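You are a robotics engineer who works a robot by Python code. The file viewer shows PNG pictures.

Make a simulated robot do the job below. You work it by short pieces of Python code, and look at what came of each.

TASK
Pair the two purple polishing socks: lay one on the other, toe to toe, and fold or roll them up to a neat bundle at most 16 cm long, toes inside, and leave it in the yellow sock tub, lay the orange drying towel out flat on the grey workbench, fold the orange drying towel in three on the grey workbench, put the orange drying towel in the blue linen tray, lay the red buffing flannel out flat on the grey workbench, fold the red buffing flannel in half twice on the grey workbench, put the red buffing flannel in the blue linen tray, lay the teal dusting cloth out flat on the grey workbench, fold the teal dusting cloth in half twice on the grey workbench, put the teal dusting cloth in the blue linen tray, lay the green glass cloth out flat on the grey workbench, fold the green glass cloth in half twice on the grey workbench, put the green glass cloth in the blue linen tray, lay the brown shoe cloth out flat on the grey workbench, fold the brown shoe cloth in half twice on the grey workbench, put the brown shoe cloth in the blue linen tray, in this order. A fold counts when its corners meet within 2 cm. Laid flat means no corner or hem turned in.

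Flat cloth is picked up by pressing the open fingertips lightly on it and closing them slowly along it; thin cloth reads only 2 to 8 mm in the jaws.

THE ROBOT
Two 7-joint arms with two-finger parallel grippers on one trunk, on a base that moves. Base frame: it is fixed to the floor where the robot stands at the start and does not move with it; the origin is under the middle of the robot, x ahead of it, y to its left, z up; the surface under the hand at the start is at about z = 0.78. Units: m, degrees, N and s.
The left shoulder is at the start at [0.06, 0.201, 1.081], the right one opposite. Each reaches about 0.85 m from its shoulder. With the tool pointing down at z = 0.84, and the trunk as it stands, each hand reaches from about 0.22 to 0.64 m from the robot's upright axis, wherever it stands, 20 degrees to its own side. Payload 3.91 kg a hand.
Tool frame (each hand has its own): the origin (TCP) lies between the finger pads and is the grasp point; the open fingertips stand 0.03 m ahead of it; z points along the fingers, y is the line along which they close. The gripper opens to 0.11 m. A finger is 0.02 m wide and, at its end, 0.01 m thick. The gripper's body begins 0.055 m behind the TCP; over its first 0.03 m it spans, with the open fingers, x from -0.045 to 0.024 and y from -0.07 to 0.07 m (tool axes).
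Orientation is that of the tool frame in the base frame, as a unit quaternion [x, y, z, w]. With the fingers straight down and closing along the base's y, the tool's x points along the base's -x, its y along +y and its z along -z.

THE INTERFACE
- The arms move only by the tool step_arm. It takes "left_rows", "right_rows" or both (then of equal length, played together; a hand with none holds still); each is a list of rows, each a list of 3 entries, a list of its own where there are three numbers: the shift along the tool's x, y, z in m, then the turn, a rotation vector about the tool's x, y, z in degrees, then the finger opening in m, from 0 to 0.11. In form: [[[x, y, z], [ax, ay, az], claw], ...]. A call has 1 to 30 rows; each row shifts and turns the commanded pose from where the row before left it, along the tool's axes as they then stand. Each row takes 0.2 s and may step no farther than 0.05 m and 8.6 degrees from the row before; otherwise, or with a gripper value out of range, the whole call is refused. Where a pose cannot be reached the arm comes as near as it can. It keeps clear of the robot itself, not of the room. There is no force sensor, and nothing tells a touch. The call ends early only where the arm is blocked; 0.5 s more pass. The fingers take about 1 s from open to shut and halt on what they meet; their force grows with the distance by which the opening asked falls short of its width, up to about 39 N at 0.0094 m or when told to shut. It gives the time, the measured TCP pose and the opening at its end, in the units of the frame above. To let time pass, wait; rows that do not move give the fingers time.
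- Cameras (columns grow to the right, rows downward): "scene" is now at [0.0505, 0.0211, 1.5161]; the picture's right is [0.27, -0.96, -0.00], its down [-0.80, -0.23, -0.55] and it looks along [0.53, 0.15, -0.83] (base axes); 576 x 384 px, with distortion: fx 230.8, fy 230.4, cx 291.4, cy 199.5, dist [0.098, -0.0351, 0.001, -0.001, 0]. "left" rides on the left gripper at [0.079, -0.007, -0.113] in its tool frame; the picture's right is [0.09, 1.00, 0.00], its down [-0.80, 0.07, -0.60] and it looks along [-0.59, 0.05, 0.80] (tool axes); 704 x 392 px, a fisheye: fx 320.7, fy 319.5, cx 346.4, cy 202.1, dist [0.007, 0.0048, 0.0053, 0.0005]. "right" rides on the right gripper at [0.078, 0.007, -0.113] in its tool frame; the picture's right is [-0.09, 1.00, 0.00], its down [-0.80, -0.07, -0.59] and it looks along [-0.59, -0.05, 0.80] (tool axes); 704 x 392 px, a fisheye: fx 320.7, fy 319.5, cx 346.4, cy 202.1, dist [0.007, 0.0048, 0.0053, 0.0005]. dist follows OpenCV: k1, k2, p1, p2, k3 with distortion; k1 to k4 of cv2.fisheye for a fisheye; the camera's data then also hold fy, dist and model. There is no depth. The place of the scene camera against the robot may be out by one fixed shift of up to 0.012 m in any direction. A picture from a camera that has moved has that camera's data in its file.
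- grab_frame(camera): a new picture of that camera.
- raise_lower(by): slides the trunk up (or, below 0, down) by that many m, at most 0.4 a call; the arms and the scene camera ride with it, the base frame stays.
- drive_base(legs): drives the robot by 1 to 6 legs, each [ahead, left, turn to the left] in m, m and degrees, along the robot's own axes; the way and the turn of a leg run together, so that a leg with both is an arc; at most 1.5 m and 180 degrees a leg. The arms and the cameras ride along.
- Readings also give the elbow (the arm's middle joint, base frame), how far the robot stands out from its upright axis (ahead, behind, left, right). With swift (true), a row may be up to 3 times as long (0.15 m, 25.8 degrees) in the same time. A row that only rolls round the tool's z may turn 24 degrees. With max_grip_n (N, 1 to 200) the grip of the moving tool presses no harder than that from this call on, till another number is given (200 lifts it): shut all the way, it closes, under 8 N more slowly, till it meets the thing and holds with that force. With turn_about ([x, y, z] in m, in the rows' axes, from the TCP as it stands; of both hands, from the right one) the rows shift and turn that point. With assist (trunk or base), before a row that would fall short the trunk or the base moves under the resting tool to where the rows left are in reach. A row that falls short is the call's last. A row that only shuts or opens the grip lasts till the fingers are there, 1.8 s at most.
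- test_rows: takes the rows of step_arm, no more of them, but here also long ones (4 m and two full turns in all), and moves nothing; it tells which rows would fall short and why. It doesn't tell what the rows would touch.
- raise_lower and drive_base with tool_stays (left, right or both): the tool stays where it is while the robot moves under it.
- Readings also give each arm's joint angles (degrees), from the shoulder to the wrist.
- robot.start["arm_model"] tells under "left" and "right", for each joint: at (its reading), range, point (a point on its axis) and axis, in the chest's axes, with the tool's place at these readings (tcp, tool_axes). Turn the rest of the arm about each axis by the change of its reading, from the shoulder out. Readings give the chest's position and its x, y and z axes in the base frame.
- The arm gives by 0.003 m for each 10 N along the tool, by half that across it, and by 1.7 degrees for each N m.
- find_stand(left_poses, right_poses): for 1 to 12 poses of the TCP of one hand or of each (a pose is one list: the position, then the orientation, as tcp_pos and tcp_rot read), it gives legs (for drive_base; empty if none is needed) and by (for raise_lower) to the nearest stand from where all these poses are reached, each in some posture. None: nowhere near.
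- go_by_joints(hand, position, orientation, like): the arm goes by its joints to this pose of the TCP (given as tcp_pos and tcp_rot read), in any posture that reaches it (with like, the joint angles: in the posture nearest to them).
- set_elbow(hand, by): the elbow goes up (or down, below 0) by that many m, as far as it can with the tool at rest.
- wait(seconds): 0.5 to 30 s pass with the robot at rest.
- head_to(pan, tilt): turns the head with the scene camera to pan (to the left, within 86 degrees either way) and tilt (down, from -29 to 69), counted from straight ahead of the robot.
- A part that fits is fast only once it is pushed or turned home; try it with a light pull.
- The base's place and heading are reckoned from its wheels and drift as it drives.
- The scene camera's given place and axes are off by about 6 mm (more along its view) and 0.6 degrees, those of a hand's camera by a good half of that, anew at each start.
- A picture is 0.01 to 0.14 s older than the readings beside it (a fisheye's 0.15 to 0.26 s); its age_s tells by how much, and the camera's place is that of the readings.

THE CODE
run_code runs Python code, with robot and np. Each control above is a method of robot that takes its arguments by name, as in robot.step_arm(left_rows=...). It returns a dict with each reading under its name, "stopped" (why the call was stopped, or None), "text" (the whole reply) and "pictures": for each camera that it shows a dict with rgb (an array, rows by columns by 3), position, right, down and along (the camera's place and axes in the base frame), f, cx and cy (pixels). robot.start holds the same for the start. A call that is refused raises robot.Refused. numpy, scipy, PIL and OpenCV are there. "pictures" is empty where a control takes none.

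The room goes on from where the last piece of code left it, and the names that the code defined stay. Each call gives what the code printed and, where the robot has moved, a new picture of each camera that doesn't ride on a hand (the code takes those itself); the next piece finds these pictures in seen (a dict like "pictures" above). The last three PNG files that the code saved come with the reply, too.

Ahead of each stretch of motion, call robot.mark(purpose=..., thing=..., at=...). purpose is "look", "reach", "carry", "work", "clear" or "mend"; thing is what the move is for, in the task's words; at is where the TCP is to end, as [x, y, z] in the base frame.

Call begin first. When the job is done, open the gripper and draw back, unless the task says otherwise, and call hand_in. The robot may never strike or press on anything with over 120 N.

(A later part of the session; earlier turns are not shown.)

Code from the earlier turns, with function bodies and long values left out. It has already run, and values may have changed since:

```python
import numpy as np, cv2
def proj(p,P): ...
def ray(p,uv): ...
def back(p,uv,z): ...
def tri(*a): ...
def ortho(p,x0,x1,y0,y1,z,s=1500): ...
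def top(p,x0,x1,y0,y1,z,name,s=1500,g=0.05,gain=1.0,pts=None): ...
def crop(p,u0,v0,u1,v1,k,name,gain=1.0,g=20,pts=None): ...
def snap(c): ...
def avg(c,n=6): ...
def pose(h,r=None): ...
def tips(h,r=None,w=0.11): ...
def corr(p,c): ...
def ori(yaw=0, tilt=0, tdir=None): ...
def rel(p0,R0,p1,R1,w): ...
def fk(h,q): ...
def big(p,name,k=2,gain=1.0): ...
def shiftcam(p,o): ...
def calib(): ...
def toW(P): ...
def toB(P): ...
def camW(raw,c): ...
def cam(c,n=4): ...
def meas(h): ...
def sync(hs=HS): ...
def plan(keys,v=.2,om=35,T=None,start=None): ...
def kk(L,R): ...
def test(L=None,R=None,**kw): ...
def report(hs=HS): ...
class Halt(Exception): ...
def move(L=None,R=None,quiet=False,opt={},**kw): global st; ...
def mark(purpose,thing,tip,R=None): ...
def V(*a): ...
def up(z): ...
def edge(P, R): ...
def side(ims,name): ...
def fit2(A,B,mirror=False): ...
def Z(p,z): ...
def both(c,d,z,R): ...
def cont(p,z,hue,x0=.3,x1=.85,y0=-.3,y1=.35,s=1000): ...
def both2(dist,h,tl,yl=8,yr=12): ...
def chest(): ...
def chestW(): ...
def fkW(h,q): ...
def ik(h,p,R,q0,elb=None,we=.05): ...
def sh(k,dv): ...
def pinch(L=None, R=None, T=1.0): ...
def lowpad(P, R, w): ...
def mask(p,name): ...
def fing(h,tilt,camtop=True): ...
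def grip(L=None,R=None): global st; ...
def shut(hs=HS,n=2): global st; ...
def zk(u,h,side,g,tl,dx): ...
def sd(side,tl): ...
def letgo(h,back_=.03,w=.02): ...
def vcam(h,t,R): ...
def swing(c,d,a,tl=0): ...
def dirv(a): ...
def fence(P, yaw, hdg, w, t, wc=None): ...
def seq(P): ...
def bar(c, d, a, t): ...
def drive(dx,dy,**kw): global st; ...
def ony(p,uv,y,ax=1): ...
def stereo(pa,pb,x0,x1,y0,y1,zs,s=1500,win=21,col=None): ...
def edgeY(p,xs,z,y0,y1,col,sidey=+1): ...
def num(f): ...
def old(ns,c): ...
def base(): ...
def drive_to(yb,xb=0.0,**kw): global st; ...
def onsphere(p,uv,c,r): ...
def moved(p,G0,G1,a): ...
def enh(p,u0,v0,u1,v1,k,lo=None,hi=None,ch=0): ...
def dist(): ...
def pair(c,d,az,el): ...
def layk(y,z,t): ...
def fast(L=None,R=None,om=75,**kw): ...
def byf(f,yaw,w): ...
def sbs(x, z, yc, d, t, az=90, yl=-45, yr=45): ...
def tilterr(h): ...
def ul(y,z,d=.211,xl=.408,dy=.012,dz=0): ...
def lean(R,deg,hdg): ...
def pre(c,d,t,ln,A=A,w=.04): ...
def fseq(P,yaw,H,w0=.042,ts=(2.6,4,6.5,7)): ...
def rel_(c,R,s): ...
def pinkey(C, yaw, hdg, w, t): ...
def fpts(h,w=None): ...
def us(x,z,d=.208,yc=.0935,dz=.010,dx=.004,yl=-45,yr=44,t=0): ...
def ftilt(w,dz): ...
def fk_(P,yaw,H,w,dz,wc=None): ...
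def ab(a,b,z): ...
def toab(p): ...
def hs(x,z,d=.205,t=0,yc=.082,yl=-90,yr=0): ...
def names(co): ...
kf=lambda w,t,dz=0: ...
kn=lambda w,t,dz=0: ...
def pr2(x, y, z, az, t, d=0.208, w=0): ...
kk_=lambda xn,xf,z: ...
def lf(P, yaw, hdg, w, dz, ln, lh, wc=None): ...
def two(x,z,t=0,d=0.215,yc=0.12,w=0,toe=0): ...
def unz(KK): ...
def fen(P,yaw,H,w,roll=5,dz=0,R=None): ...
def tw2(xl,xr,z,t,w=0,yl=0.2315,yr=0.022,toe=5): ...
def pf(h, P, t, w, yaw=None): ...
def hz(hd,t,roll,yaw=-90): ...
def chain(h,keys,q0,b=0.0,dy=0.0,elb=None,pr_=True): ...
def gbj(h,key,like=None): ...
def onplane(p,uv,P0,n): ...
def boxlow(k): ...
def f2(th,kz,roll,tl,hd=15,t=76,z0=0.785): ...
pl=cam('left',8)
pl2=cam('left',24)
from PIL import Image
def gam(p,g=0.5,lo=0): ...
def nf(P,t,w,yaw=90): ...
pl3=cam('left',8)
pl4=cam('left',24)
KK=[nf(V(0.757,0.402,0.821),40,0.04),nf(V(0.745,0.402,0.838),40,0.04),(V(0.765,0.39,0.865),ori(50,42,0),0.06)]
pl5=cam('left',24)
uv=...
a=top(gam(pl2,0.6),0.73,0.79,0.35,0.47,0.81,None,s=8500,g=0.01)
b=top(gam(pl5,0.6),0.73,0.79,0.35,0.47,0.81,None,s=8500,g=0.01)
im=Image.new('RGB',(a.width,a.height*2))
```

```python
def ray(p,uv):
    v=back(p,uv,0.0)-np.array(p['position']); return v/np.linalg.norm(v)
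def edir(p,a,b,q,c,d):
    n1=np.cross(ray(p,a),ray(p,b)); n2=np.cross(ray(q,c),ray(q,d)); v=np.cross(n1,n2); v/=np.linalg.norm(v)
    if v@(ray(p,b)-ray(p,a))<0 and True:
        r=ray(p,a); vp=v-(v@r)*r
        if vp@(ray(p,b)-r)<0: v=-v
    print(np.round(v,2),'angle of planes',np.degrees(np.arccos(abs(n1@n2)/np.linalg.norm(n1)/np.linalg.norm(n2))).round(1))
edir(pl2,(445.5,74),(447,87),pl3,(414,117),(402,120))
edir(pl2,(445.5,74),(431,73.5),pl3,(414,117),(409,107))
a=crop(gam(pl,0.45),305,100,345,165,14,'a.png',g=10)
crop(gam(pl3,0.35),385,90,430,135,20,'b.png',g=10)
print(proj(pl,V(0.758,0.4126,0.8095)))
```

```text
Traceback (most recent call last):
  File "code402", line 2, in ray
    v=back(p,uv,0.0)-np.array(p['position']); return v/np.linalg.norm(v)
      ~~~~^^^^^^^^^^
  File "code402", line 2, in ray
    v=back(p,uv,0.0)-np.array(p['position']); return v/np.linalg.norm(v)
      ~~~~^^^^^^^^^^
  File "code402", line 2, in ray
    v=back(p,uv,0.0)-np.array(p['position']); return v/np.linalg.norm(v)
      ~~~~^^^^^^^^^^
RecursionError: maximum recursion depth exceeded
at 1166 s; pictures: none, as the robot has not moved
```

```python
import dis,types
users=[n for n,f in list(globals().items()) if isinstance(f,types.FunctionType) and 'ray' in f.__code__.co_names]
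print(users)
dis.dis(back)
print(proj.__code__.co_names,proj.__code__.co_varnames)
print({k:(v if k!='rgb' else None) for k,v in pl2.items()})
import gc
old=[f for f in gc.get_objects() if isinstance(f,types.FunctionType) and f.__name__=='ray']
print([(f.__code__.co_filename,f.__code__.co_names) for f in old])
import linecache
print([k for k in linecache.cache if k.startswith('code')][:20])
```

```text
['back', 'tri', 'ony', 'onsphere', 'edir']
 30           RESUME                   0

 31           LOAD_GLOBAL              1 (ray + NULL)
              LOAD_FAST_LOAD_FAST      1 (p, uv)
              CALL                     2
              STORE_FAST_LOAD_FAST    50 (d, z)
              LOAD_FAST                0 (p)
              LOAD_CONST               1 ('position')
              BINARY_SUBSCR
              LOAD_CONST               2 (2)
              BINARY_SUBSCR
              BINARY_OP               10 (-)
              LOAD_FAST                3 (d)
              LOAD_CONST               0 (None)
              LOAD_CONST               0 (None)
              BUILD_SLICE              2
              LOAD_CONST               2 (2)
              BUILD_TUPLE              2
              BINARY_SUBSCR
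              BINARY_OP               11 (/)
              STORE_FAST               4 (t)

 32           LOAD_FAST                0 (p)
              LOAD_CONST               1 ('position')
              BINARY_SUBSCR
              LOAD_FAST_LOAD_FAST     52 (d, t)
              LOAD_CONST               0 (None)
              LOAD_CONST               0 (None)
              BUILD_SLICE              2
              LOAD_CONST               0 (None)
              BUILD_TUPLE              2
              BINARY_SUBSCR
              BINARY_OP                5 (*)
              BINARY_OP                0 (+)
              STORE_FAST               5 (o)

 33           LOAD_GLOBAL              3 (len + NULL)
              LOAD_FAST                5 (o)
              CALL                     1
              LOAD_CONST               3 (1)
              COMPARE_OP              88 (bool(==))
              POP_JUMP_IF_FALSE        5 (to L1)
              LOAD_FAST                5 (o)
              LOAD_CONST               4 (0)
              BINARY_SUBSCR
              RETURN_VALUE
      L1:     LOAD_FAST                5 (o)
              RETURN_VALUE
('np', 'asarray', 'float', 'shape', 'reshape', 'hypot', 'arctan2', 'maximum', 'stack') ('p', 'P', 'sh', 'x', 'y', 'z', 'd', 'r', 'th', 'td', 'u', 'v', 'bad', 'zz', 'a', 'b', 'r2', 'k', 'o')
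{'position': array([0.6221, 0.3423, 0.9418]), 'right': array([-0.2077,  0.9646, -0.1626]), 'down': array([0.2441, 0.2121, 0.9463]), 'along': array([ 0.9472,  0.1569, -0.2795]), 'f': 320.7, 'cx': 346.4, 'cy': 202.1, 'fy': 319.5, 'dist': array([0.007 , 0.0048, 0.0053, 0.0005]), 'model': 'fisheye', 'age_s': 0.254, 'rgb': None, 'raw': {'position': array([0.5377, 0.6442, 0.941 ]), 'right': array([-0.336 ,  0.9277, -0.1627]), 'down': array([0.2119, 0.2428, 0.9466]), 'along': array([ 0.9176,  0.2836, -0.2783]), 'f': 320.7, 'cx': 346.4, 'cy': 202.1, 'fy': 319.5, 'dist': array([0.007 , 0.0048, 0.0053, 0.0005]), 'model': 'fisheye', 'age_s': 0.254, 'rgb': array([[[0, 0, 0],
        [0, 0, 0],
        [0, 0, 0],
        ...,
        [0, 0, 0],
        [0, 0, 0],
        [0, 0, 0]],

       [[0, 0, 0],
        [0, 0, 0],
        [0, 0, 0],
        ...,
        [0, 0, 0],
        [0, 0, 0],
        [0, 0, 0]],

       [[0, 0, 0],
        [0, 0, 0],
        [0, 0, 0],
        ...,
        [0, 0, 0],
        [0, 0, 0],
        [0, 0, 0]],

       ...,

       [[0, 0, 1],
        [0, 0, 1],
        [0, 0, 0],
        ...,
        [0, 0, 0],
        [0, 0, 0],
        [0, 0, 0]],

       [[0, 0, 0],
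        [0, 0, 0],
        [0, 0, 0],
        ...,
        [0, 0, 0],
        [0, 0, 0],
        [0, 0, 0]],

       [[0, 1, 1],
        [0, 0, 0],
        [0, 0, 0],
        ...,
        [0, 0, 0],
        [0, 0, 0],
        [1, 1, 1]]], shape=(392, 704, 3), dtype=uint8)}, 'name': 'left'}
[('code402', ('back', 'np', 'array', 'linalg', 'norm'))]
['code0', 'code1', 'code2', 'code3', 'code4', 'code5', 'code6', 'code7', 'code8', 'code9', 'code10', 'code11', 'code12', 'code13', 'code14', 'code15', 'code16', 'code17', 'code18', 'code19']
at 1166 s; pictures: none, as the robot has not moved
```

```python
import ast
def src_of(name,skip=('code402',)):
    out=None
    for k in sorted([k for k in linecache.cache if k.startswith('code')],key=lambda s:int(s[4:])):
        if k in skip: continue
        try: s=''.join(linecache.cache[k][2]); t=ast.parse(s)
        except Exception: continue
        for n in t.body:
            if isinstance(n,ast.FunctionDef) and n.name==name: out=(k,ast.get_source_segment(s,n))
    return out
for n in ['ray','move','test','plan','rows','ori','mark','top','crop','ik','unz','meas','sync','base']:
    r=src_of(n); print('#',n,r[0] if r else None); 
    if r: print(r[1])
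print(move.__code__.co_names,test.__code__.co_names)
```

```text
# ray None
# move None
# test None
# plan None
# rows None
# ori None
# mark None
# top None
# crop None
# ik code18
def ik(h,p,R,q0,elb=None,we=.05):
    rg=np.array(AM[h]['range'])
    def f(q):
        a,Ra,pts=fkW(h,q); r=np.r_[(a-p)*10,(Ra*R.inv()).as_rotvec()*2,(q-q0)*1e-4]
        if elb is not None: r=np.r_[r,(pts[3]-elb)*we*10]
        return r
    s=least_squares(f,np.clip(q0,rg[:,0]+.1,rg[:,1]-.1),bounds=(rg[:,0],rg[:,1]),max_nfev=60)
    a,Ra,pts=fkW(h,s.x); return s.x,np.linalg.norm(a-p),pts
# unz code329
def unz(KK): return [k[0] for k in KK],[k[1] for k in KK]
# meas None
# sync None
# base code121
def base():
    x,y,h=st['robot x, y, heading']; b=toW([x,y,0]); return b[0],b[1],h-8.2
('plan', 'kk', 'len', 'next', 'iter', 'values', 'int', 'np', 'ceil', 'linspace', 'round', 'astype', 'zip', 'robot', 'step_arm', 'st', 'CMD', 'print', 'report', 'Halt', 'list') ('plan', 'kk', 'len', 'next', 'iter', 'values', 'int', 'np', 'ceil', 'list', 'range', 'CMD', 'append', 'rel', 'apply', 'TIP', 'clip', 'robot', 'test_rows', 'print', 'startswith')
at 1166 s; pictures: none, as the robot has not moved
```

```python
print(back.__code__.co_filename,back.__code__.co_firstlineno,move.__code__.co_filename,top.__code__.co_filename)
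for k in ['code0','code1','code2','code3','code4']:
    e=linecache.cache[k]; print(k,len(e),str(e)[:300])
dis.dis(tri)
```

```text
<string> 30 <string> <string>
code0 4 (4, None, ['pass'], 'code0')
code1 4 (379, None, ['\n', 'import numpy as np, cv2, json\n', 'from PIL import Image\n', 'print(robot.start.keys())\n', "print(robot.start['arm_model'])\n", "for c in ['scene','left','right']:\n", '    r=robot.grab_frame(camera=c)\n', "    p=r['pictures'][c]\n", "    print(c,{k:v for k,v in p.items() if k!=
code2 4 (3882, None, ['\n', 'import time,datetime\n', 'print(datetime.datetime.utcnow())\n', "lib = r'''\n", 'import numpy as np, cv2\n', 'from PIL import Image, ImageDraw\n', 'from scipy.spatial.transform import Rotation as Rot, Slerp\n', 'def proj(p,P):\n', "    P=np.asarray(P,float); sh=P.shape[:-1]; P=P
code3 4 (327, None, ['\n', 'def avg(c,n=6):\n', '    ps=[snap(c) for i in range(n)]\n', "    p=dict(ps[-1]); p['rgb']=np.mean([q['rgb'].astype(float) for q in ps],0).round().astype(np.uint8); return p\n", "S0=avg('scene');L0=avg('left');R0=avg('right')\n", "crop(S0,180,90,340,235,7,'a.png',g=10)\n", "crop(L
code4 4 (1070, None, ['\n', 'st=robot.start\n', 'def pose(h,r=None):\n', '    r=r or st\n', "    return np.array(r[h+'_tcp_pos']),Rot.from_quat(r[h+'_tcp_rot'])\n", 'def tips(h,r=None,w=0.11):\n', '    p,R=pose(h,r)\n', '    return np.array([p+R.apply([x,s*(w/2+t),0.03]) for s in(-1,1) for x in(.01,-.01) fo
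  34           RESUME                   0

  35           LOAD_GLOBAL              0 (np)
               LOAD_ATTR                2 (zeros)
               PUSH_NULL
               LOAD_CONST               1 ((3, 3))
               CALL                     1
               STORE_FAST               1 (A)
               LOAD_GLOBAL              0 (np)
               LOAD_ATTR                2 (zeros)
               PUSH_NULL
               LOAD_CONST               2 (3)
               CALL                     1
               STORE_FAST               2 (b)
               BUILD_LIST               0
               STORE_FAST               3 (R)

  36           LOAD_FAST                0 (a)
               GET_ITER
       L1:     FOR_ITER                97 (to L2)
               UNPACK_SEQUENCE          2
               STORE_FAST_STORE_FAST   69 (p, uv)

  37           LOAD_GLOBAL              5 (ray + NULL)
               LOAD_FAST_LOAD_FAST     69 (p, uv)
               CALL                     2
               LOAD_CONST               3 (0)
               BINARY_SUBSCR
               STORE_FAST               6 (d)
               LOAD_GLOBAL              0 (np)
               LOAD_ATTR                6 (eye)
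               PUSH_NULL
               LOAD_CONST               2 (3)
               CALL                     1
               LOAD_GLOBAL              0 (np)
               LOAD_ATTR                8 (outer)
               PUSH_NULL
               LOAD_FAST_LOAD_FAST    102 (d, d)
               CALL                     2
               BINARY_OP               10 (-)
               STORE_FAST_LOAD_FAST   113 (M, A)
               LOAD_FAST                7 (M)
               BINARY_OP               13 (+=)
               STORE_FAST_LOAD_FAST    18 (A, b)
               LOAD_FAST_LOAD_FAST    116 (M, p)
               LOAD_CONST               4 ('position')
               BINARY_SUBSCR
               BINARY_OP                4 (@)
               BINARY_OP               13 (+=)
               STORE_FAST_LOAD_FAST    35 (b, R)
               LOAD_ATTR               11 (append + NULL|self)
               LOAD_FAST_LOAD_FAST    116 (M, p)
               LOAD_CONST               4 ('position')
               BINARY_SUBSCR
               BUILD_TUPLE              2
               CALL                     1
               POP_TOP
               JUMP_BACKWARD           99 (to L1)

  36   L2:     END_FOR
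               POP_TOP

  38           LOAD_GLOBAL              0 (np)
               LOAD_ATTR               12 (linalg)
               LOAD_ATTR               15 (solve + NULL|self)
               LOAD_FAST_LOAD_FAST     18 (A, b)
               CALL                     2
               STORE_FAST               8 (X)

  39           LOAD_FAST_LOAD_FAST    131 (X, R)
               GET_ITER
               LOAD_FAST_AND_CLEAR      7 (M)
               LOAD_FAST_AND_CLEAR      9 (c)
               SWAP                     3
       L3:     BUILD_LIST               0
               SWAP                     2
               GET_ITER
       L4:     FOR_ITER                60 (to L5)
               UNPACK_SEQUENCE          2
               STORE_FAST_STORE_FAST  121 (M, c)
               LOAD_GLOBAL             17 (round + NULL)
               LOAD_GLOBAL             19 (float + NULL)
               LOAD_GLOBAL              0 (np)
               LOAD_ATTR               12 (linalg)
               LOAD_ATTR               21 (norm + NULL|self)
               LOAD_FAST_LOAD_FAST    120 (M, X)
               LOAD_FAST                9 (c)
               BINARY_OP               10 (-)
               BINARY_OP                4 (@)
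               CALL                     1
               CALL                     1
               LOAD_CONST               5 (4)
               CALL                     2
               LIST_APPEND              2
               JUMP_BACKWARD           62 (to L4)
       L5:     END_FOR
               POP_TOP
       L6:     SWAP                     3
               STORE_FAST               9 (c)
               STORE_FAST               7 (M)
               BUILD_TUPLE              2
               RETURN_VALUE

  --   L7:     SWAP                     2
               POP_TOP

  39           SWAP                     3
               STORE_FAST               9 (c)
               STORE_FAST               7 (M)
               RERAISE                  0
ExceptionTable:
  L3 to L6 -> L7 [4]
at 1166 s; pictures: none, as the robot has not moved
```

```python
import re
allsrc={k:''.join(linecache.cache[k][2]) for k in linecache.cache if k.startswith('code')}
def grab(name):
    out=None
    for k in sorted(allsrc,key=lambda s:int(s[4:])):
        if int(k[4:])>=402: continue
        m=re.search(r'^def '+name+r'\(.*?(?=^\S)',allsrc[k]+'\nX',re.S|re.M)
        if m: out=(k,m.group(0))
    return out
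for n in ['ray','plan','move','test','ori','mark','top','crop','meas','sync','kk']:
    r=grab(n); print('#',n,r[0] if r else None)
    if r: print(r[1].rstrip())
exec(grab('ray')[1])
print(back(pl2,(446,74),0.795))
```

```text
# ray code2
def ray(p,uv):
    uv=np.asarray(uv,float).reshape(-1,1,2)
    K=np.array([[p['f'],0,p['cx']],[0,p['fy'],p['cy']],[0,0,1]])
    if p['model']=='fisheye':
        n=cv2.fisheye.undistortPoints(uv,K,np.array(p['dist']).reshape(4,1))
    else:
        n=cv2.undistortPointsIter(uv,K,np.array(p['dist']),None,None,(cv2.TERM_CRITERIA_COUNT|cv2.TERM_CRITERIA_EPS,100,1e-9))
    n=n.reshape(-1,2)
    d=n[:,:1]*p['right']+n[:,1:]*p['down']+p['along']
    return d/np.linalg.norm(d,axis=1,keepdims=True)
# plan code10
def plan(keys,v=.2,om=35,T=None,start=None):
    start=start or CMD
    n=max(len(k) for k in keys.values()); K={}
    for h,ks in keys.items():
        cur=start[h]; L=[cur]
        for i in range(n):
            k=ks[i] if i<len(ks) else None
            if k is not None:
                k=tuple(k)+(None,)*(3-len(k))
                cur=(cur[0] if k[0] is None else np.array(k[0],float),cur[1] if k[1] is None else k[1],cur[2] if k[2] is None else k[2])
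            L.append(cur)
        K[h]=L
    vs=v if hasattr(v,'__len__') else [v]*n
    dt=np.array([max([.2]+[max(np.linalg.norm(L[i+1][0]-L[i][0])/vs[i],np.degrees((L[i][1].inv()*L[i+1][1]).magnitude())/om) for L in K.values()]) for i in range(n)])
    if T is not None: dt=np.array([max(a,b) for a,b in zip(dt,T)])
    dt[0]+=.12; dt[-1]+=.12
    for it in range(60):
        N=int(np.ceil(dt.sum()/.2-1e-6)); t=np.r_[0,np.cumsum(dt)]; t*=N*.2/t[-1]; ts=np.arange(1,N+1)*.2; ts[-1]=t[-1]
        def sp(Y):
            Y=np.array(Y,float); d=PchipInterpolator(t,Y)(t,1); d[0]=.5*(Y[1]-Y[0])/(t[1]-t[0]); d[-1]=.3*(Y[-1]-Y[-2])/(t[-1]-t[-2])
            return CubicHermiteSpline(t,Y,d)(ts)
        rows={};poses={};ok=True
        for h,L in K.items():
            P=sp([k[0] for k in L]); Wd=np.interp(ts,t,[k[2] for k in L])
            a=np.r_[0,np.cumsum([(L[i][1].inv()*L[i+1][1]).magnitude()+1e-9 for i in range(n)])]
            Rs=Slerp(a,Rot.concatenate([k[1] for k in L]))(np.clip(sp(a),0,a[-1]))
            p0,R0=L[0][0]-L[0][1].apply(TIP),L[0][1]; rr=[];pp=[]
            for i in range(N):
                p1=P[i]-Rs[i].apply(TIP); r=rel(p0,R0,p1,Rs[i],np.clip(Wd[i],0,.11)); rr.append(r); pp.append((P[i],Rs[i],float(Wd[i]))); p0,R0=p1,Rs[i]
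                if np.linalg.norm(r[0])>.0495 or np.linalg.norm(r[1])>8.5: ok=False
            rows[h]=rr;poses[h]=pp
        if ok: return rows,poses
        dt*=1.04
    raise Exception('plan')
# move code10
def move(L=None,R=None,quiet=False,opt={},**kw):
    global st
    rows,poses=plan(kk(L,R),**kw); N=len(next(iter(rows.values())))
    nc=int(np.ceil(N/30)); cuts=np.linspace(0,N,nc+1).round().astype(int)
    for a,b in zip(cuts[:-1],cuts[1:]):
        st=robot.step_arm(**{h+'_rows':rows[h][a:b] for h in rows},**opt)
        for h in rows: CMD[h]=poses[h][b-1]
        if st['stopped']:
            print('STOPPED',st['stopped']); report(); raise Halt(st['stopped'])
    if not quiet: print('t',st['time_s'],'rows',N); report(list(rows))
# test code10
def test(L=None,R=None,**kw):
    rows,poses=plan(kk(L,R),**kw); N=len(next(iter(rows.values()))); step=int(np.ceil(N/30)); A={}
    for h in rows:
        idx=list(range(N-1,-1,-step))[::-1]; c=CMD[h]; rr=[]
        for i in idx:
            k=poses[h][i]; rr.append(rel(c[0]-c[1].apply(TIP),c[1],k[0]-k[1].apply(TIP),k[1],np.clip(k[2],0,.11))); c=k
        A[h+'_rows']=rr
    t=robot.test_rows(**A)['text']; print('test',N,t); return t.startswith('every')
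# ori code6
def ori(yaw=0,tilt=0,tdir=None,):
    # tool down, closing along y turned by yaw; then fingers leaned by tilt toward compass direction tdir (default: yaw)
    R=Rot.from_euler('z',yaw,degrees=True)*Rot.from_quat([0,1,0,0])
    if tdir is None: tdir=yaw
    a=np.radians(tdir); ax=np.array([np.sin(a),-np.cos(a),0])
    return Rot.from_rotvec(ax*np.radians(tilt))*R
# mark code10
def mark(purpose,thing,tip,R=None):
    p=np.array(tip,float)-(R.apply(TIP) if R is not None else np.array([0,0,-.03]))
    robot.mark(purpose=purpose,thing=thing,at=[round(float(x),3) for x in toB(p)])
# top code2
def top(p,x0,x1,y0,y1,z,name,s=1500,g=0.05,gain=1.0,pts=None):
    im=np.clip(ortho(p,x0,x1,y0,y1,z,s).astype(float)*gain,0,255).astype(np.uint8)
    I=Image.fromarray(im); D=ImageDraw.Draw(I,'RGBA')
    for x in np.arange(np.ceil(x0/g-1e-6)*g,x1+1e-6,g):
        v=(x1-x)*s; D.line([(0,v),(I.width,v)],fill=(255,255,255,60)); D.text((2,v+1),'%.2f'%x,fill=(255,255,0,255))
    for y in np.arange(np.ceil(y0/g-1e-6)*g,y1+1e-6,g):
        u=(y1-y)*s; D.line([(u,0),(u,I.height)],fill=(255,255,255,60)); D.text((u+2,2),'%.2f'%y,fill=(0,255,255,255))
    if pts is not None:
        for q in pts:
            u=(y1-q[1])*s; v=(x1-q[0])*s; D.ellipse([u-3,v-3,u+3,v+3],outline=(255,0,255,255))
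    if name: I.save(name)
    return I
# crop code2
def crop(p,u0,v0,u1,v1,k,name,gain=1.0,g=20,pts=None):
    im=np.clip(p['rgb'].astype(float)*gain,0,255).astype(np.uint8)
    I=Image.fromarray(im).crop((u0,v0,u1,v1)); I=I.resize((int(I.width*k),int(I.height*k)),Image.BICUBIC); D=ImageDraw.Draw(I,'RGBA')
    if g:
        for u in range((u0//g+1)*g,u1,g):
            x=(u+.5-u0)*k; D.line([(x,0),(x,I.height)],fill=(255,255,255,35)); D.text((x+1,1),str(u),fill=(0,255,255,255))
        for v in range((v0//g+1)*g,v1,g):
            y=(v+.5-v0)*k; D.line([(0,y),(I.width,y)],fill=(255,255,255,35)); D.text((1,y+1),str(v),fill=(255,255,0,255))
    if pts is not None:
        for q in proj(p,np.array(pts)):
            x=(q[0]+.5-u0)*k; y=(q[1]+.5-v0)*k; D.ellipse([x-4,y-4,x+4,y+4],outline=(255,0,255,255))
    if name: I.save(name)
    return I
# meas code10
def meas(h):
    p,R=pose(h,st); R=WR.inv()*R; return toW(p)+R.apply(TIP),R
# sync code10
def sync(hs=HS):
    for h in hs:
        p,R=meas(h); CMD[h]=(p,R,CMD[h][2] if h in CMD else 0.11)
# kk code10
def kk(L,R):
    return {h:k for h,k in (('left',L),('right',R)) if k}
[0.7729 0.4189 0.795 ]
at 1166 s; pictures: none, as the robot has not moved
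```

```python
def names_of(co):
    s=set(i.argval for i in dis.get_instructions(co) if i.opname=='LOAD_GLOBAL')
    for c in co.co_consts:
        if isinstance(c,types.CodeType): s|=names_of(c)
    return s
fns={n:f for n,f in list(globals().items()) if isinstance(f,types.FunctionType) and (f.__code__.co_filename.startswith('code') or f.__code__.co_filename=='<string>')}
print(sorted(fns))
used=set().union(*[names_of(f.__code__) for f in fns.values()])
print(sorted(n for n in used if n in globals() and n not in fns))
def edir(p,a,b,q,c,d):
    r=lambda p,uv:ray(p,uv)[0]
    n1=np.cross(r(p,a),r(p,b)); n2=np.cross(r(q,c),r(q,d)); v=np.cross(n1,n2); v/=np.linalg.norm(v)
    r0=r(p,a); vp=v-(v@r0)*r0
    if vp@(r(p,b)-r0)<0: v=-v
    print(np.round(v,2),'angle of planes',np.degrees(np.arccos(abs(n1@n2)/np.linalg.norm(n1)/np.linalg.norm(n2))).round(1))
edir(pl2,(445.5,74),(447,87),pl3,(414,117),(402,120))
edir(pl2,(445.5,74),(431,73.5),pl3,(414,117),(409,107))
crop(gam(pl,0.45),305,100,345,165,14,'a.png',g=10)
crop(gam(pl3,0.35),385,90,430,135,20,'b.png',g=10)
print(proj(pl,V(0.758,0.4126,0.8095)))
```

```text
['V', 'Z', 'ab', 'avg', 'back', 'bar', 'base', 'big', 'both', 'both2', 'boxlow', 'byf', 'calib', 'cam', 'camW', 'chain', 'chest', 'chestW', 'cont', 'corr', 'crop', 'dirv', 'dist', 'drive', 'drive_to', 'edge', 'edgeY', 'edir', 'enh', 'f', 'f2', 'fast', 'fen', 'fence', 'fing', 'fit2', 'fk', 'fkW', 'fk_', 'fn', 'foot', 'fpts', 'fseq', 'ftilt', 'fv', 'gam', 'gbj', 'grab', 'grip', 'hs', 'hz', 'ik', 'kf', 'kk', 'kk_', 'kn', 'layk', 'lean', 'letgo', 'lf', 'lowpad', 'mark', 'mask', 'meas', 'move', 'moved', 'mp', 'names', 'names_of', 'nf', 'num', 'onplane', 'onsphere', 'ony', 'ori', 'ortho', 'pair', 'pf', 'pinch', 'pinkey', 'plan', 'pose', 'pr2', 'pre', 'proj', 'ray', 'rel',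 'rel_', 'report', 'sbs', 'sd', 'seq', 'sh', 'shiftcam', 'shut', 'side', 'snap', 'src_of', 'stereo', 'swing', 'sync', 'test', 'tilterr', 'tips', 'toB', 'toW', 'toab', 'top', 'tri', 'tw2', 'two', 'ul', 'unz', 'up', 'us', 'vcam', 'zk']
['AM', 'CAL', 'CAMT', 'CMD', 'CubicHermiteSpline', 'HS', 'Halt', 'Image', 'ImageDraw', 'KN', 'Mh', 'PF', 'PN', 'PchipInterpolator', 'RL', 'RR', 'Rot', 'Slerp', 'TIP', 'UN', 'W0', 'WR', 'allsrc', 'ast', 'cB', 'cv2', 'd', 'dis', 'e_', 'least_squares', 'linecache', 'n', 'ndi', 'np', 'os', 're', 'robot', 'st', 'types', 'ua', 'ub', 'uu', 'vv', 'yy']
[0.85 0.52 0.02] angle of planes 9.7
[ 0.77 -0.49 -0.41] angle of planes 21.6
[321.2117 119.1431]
at 1166 s; pictures: a.png, b.png
```

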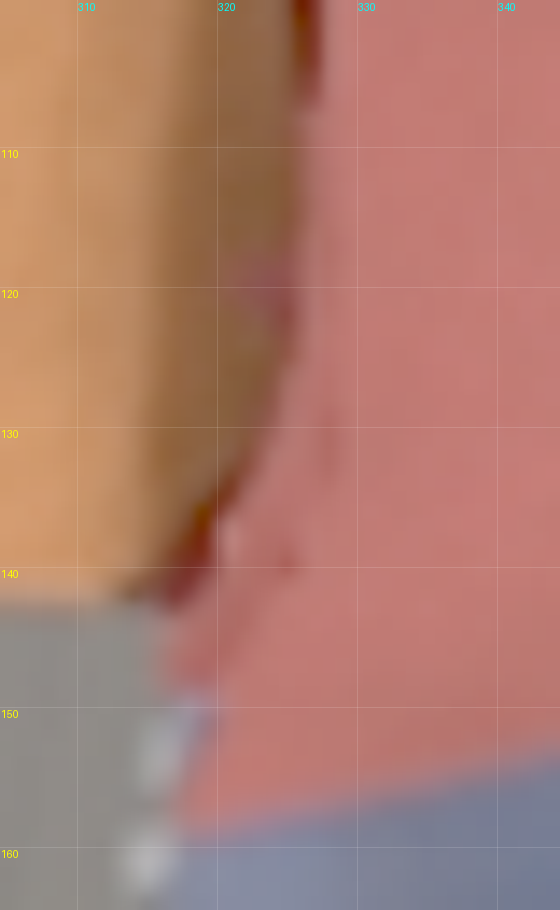

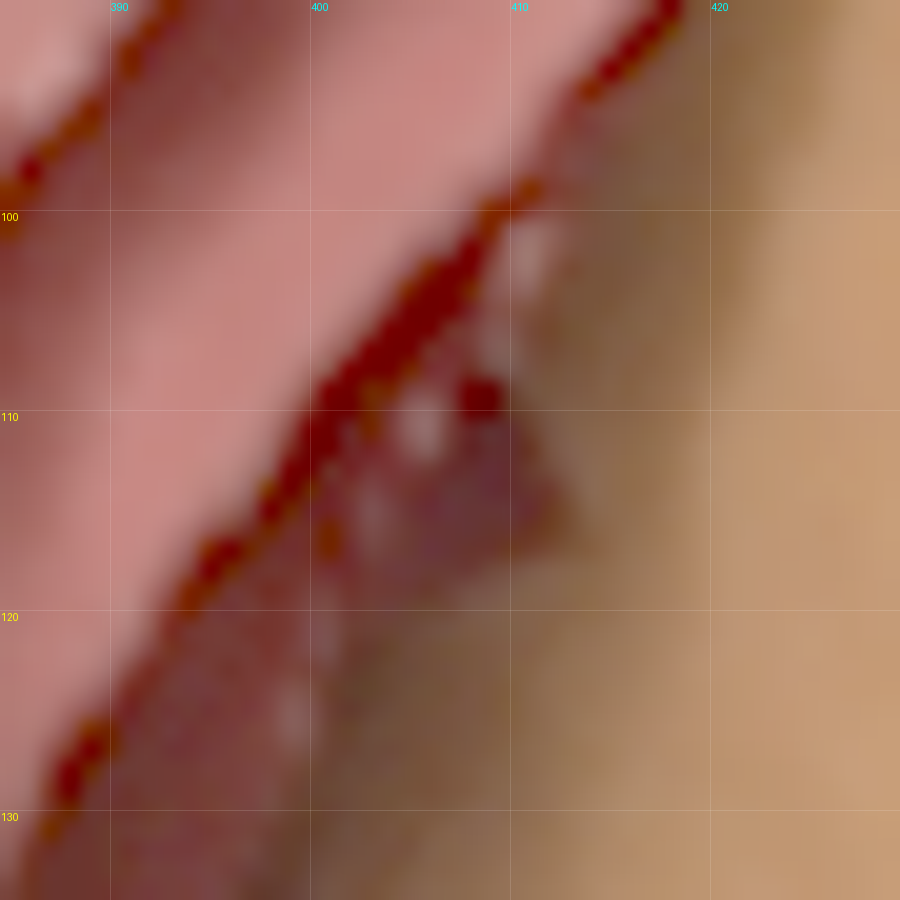

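```python
KK=[nf(V(0.742,0.425,0.845),41,0.035,yaw=80),nf(V(0.749,0.433,0.832),41,0.03)]
mark('mend','red buffing flannel',KK[-1][0],KK[-1][1])
if test(KK,None,v=0.08): move(KK,None,v=0.08)
pl6=cam('left',16)
crop(gam(pl6,0.55),330,30,470,250,5,'a.png',g=10)
ims=[]
for z in (0.815,0.83):
    a=top(gam(pl5,0.6),0.74,0.79,0.36,0.49,z,None,s=4500,g=0.01); b=top(gam(pl6,0.6),0.74,0.79,0.36,0.49,z,None,s=4500,g=0.01); ims+=[a,b]
im=Image.new('RGB',(a.width*2,a.height*2))
for i,I in enumerate(ims): im.paste(I,((i//2)*a.width,(i%2)*a.height))
im.save('b.png')
```

```text
test 7 every row is in reach
t 1167.3 rows 7
left tip [0.7592 0.4325 0.8432] err mm [-1.1 -0.5  1.3] deg 0.1 w 0.0301 q [-16.5, 68.3, -32.3, 68.2, 38.9, 8.8, 60.0] elb [0.37 0.41 1.23]
at 1167 s; pictures: scene, a.png, b.png
```

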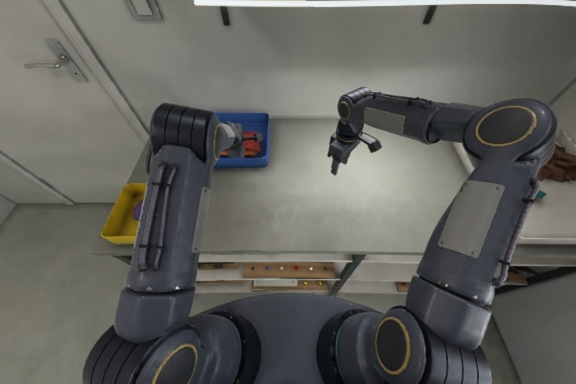

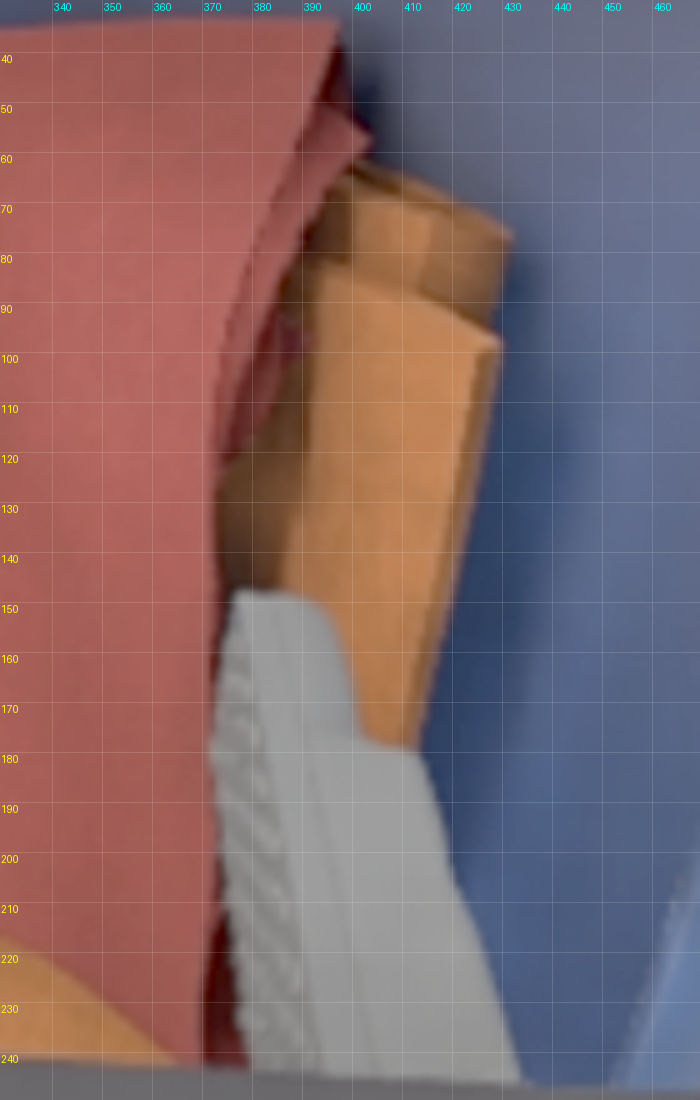

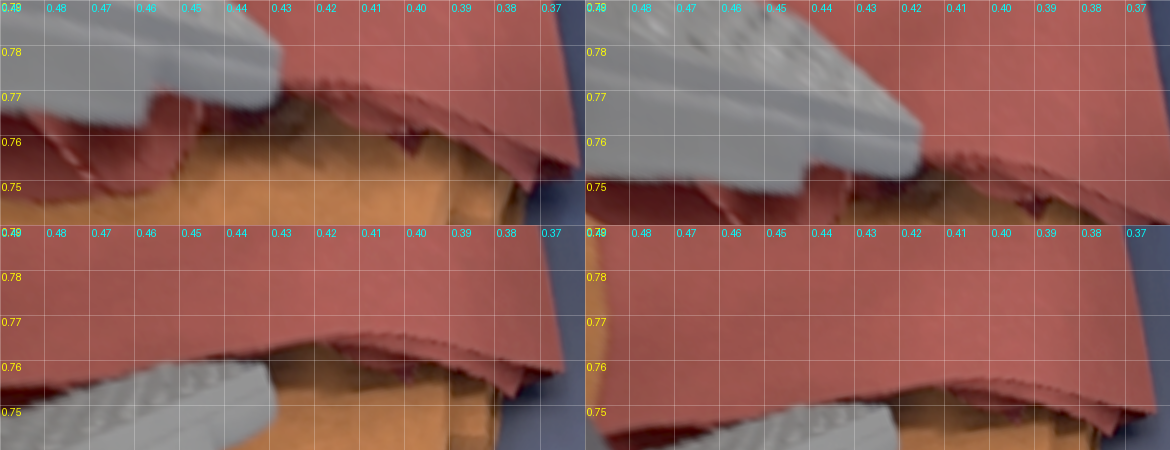

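```python
KK=[nf(V(0.7535,0.429,0.8245),41,0.03),nf(V(0.767,0.429,0.8115),41,0.03)]
K4=[nf(V(0.771,0.429,0.816),41,0.018),nf(V(0.772,0.429,0.820),41,0.008),nf(V(0.772,0.429,0.821),41,0.0)]
mark('mend','red buffing flannel',K4[-1][0],K4[-1][1])
if test(KK+K4,None,v=0.04):
    move(KK,None,v=0.04)
    p1=cam('left',8); crop(gam(p1,0.55),310,30,470,250,4,'a.png',g=10)
    move(K4,None,T=[0.4,0.4,0.6])
p2=cam('left',16); crop(gam(p2,0.55),290,30,450,250,4,'b.png',g=10)
```

```text
test 8 every row is in reach
t 1168.8 rows 5
left tip [0.7769 0.4285 0.8217] err mm [-1.4 -0.5  0.4] deg 0.2 w 0.0301 q [-15.4, 73.4, -33.8, 61.7, 39.4, 10.6, 61.8] elb [0.38 0.4  1.2 ]
t 1172.6 rows 9
left tip [0.7709 0.4275 0.8211] err mm [-1.1 -1.5  0.1] deg 0.3 w 0.0096 q [-15.3, 72.5, -32.6, 63.5, 39.4, 9.6, 61.0] elb [0.38 0.41 1.21]
at 1173 s; pictures: scene, a.png, b.png
```

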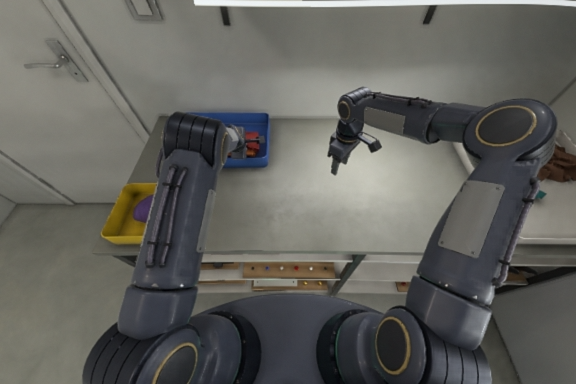

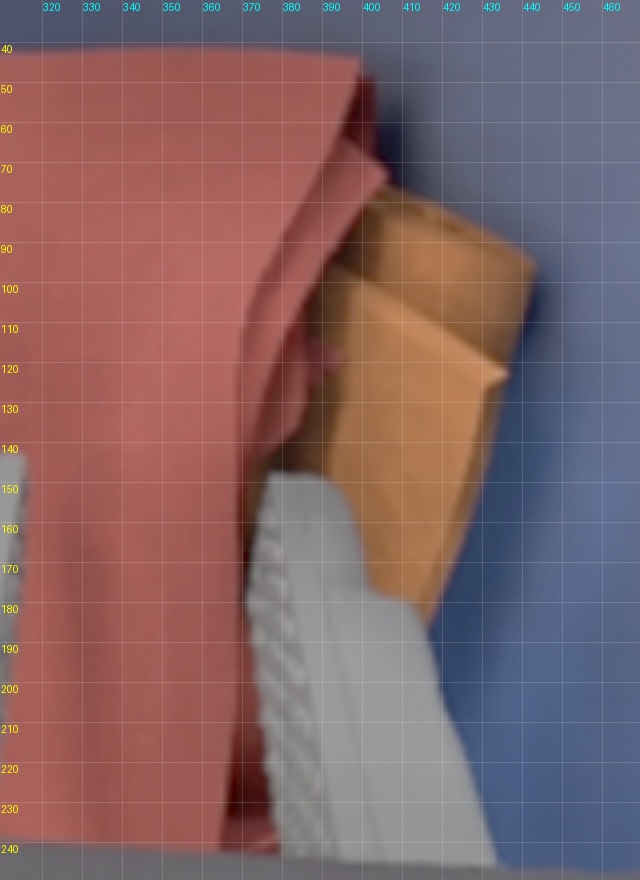

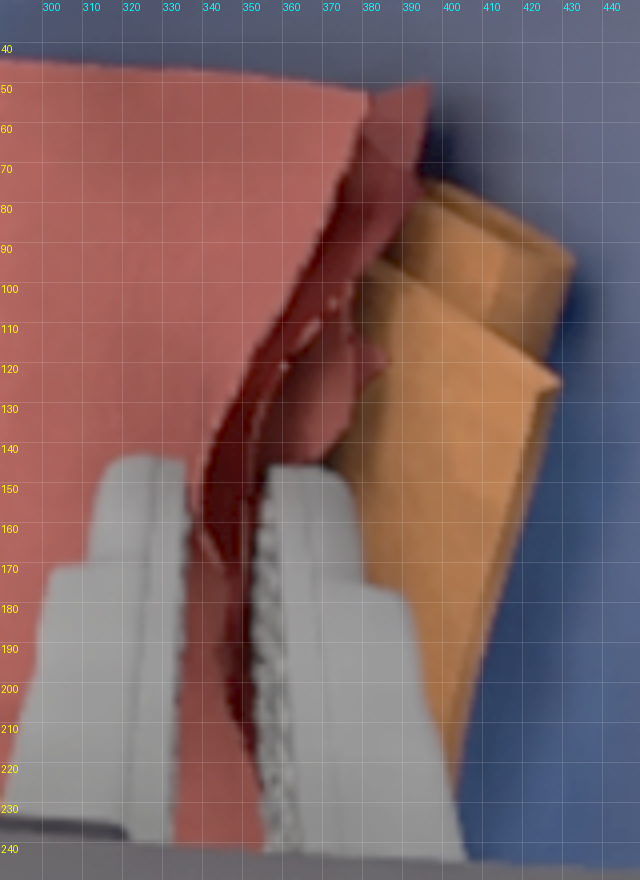

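```python
st=robot.wait(seconds=0.5); report(['left'])
p2=cam('left',24); crop(gam(p2,0.5),315,40,425,240,5,'b.png',g=10); big(p2,'a.png',1.5,gain=1.3)
ps=cam('scene',16); crop(ps,215,120,275,165,16,'c.png',gain=1.5,g=0)
```

```text
left tip [0.7709 0.4275 0.8212] err mm [-1.1 -1.5  0.2] deg 0.3 w 0.0096 q [-15.3, 72.5, -32.7, 63.5, 39.4, 9.6, 61.0] elb [0.38 0.41 1.21]
at 1173 s; pictures: scene, b.png, a.png, c.png
```

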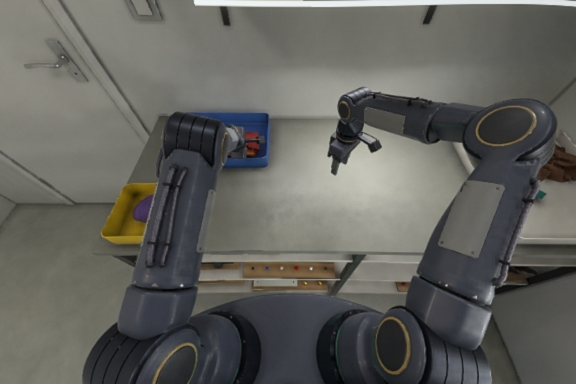

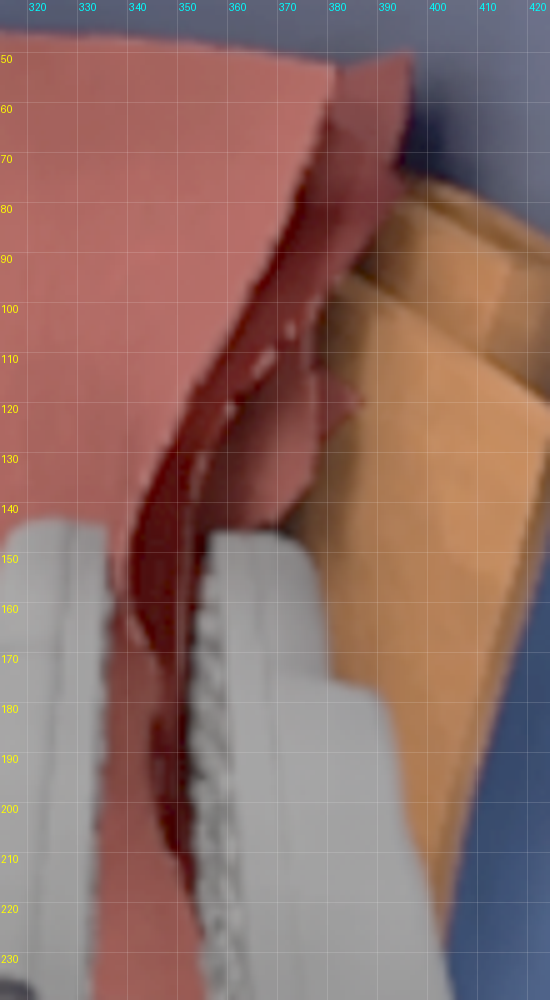

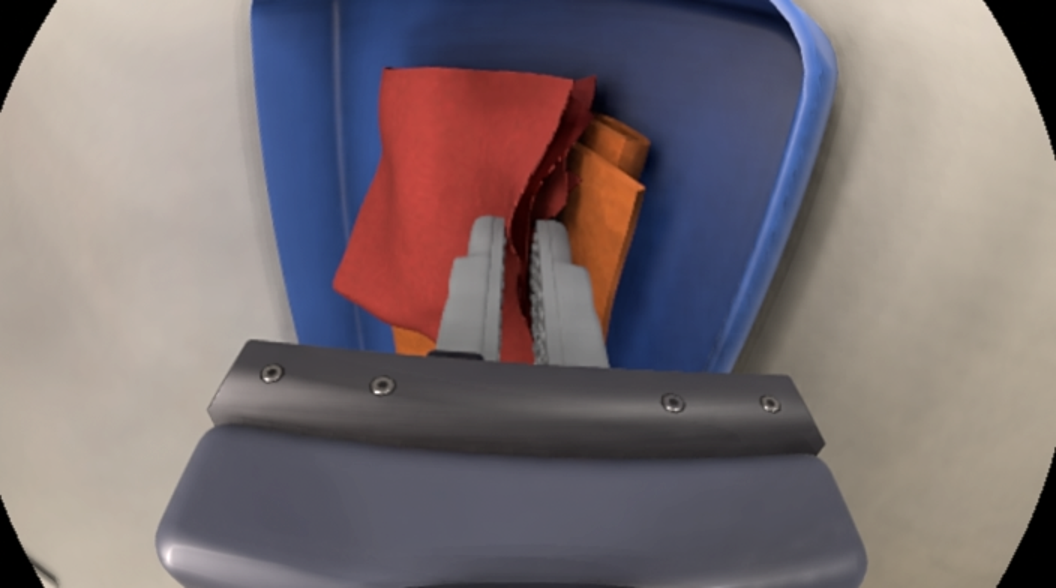

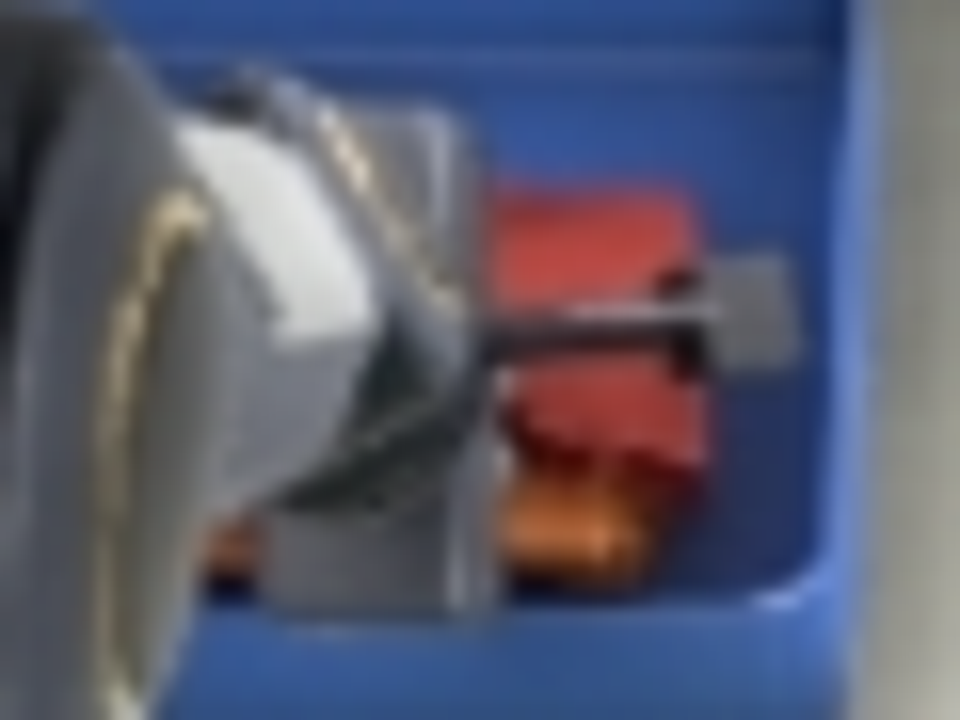

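```python
KK=[nf(V(0.776,0.429,0.846),43,0.0)]
mark('mend','red buffing flannel',KK[-1][0],KK[-1][1])
if test(KK,None,v=0.04): move(KK,None,v=0.04)
p3=cam('left',24); crop(gam(p3,0.5),315,20,445,240,5,'b.png',g=10); big(p3,'a.png',1.5,gain=1.3)
ps=cam('scene',16); crop(ps,215,120,275,165,16,'c.png',gain=1.5,g=0)
```

```text
test 5 every row is in reach
t 1174.4 rows 5
left tip [0.7752 0.4277 0.8482] err mm [-0.8 -1.3  2.2] deg 0.3 w 0.0096 q [-16.2, 69.8, -32.4, 65.1, 39.3, 8.4, 60.5] elb [0.37 0.41 1.22]
at 1175 s; pictures: scene, b.png, a.png, c.png
```

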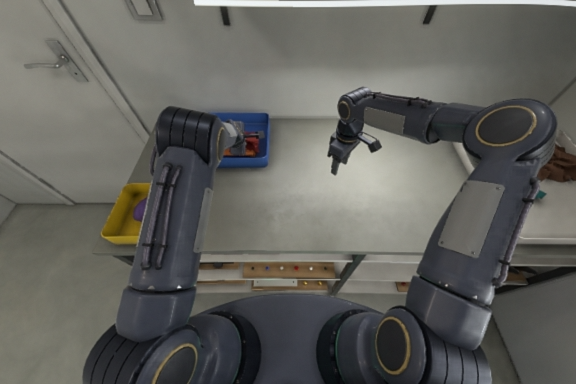

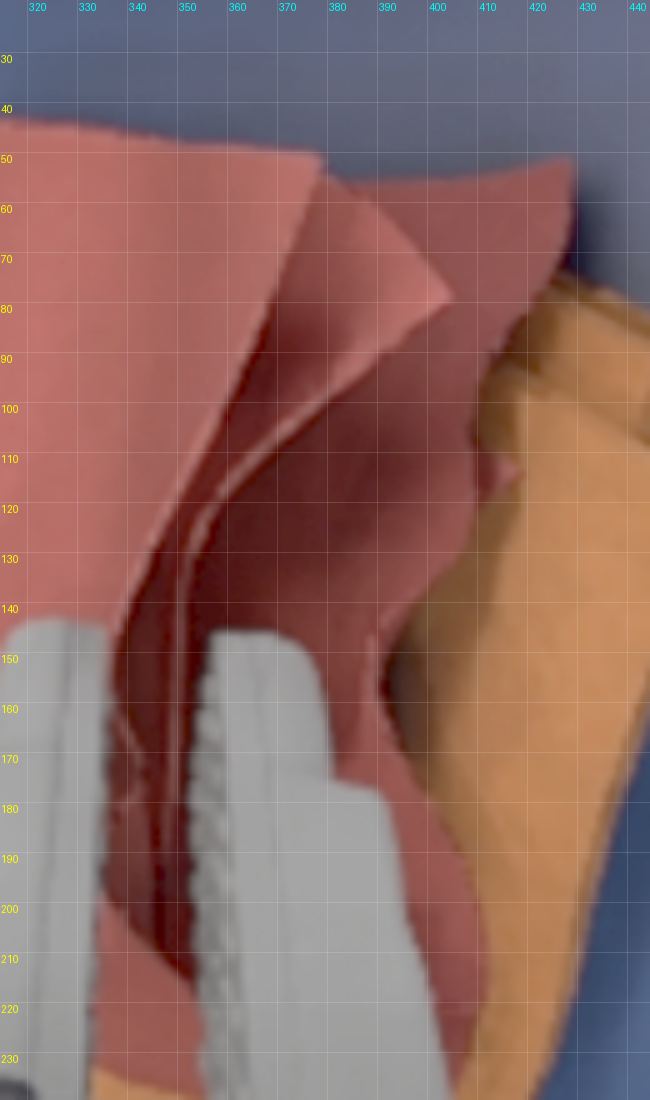

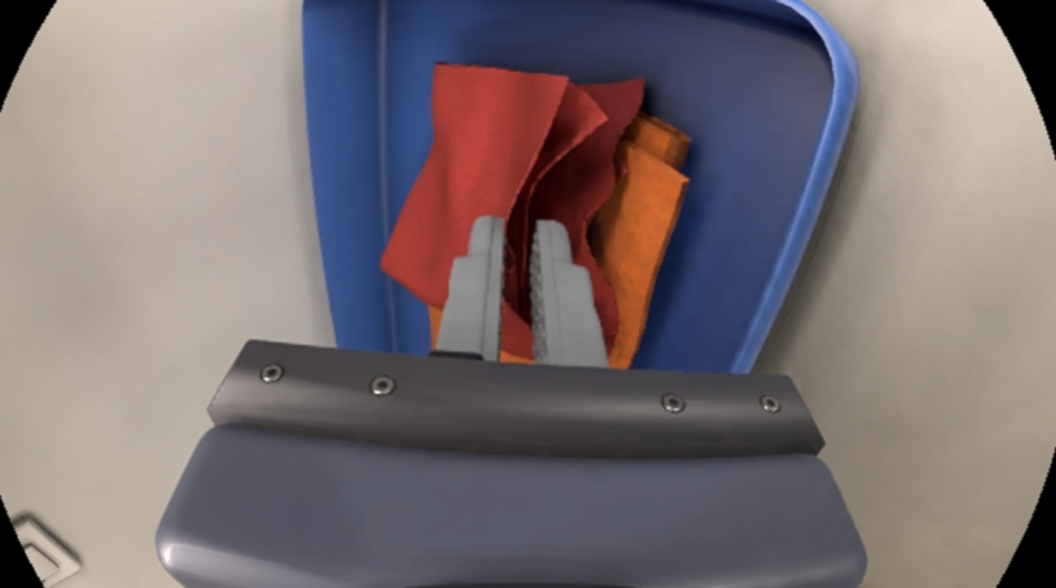

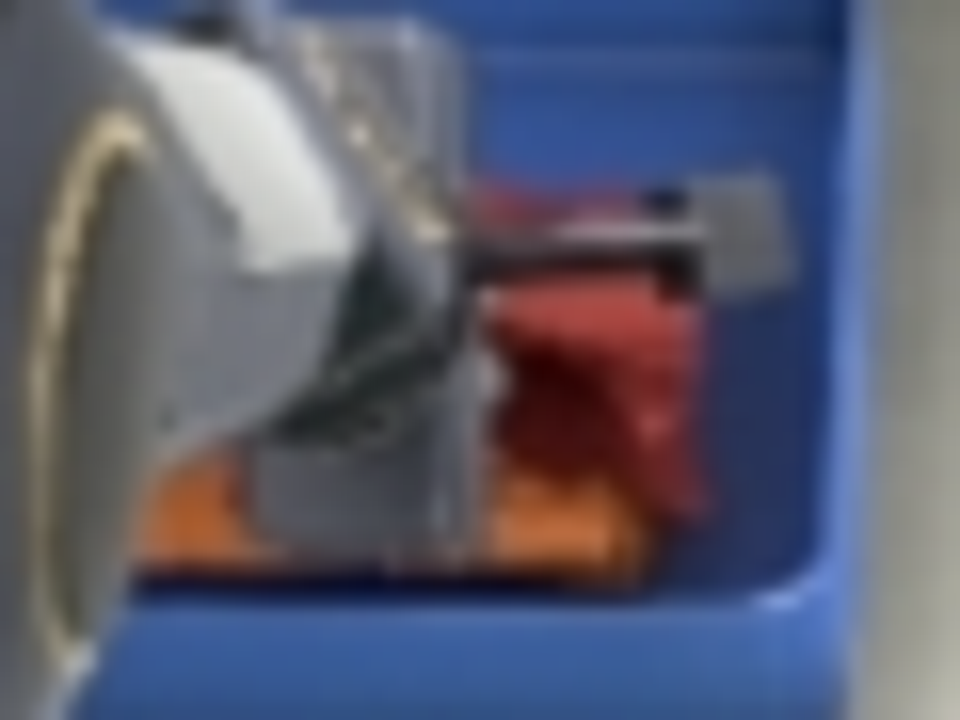

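```python
print('TR corner',tri((pl5,(386,61)),(p2,(397,50))),tri((pl5,(386,61)),(p3,(429,51))),tri((p2,(397,50)),(p3,(429,51))))
print('BR tip',tri((pl5,(412,112)),(p3,(419,113))),tri((p2,(387,119.5)),(p3,(419,113))))
print('towel top corner',tri((pl5,(437,100)),(p3,(459,120))))
for uv in [(429,70),(421,80),(410,95),(409,108),(409,120),(404,131),(393,143),(390,157),(398,177),(408,195),(412,215)]:
    print(uv,[np.round(back(p3,uv,z),3)[:2] for z in (0.80,0.81,0.82,0.83)])
crop(gam(p3,0.6),375,85,445,190,10,'a.png',g=10)
big(gam(p3,0.6),'b.png',1.7)
```

```text
TR corner (array([0.765 , 0.3689, 0.7982]), [0.0011, 0.0011]) (array([0.7651, 0.3677, 0.7988]), [0.0001, 0.0001]) (array([0.7678, 0.3695, 0.7931]), [0.0012, 0.0012])
BR tip (array([0.757 , 0.3994, 0.8124]), [0.0002, 0.0002]) (array([0.7554, 0.4   , 0.8138]), [0.0012, 0.0012])
towel top corner (array([0.7332, 0.3934, 0.8152]), [0.0006, 0.0006])
(429, 70) [array([0.762, 0.378]), array([0.757, 0.376]), array([0.752, 0.374]), array([0.747, 0.372])]
(421, 80) [array([0.766, 0.385]), array([0.761, 0.382]), array([0.755, 0.38 ]), array([0.75 , 0.377])]
(410, 95) [array([0.771, 0.396]), array([0.766, 0.392]), array([0.76 , 0.389]), array([0.754, 0.386])]
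(409, 108) [array([0.77 , 0.403]), array([0.765, 0.4  ]), array([0.759, 0.396]), array([0.754, 0.392])]
(409, 120) [array([0.769, 0.411]), array([0.763, 0.407]), array([0.758, 0.402]), array([0.752, 0.398])]
(404, 131) [array([0.771, 0.419]), array([0.765, 0.414]), array([0.76 , 0.409]), array([0.754, 0.405])]
(393, 143) [array([0.777, 0.429]), array([0.771, 0.424]), array([0.765, 0.419]), array([0.759, 0.414])]
(390, 157) [array([0.777, 0.44 ]), array([0.771, 0.434]), array([0.765, 0.428]), array([0.759, 0.422])]
(398, 177) [array([0.768, 0.451]), array([0.763, 0.444]), array([0.757, 0.438]), array([0.752, 0.431])]
(408, 195) [array([0.758, 0.46 ]), array([0.753, 0.453]), array([0.749, 0.445]), array([0.744, 0.438])]
(412, 215) [array([0.752, 0.473]), array([0.747, 0.465]), array([0.743, 0.457]), array([0.738, 0.449])]
at 1175 s; pictures: a.png, b.png
```

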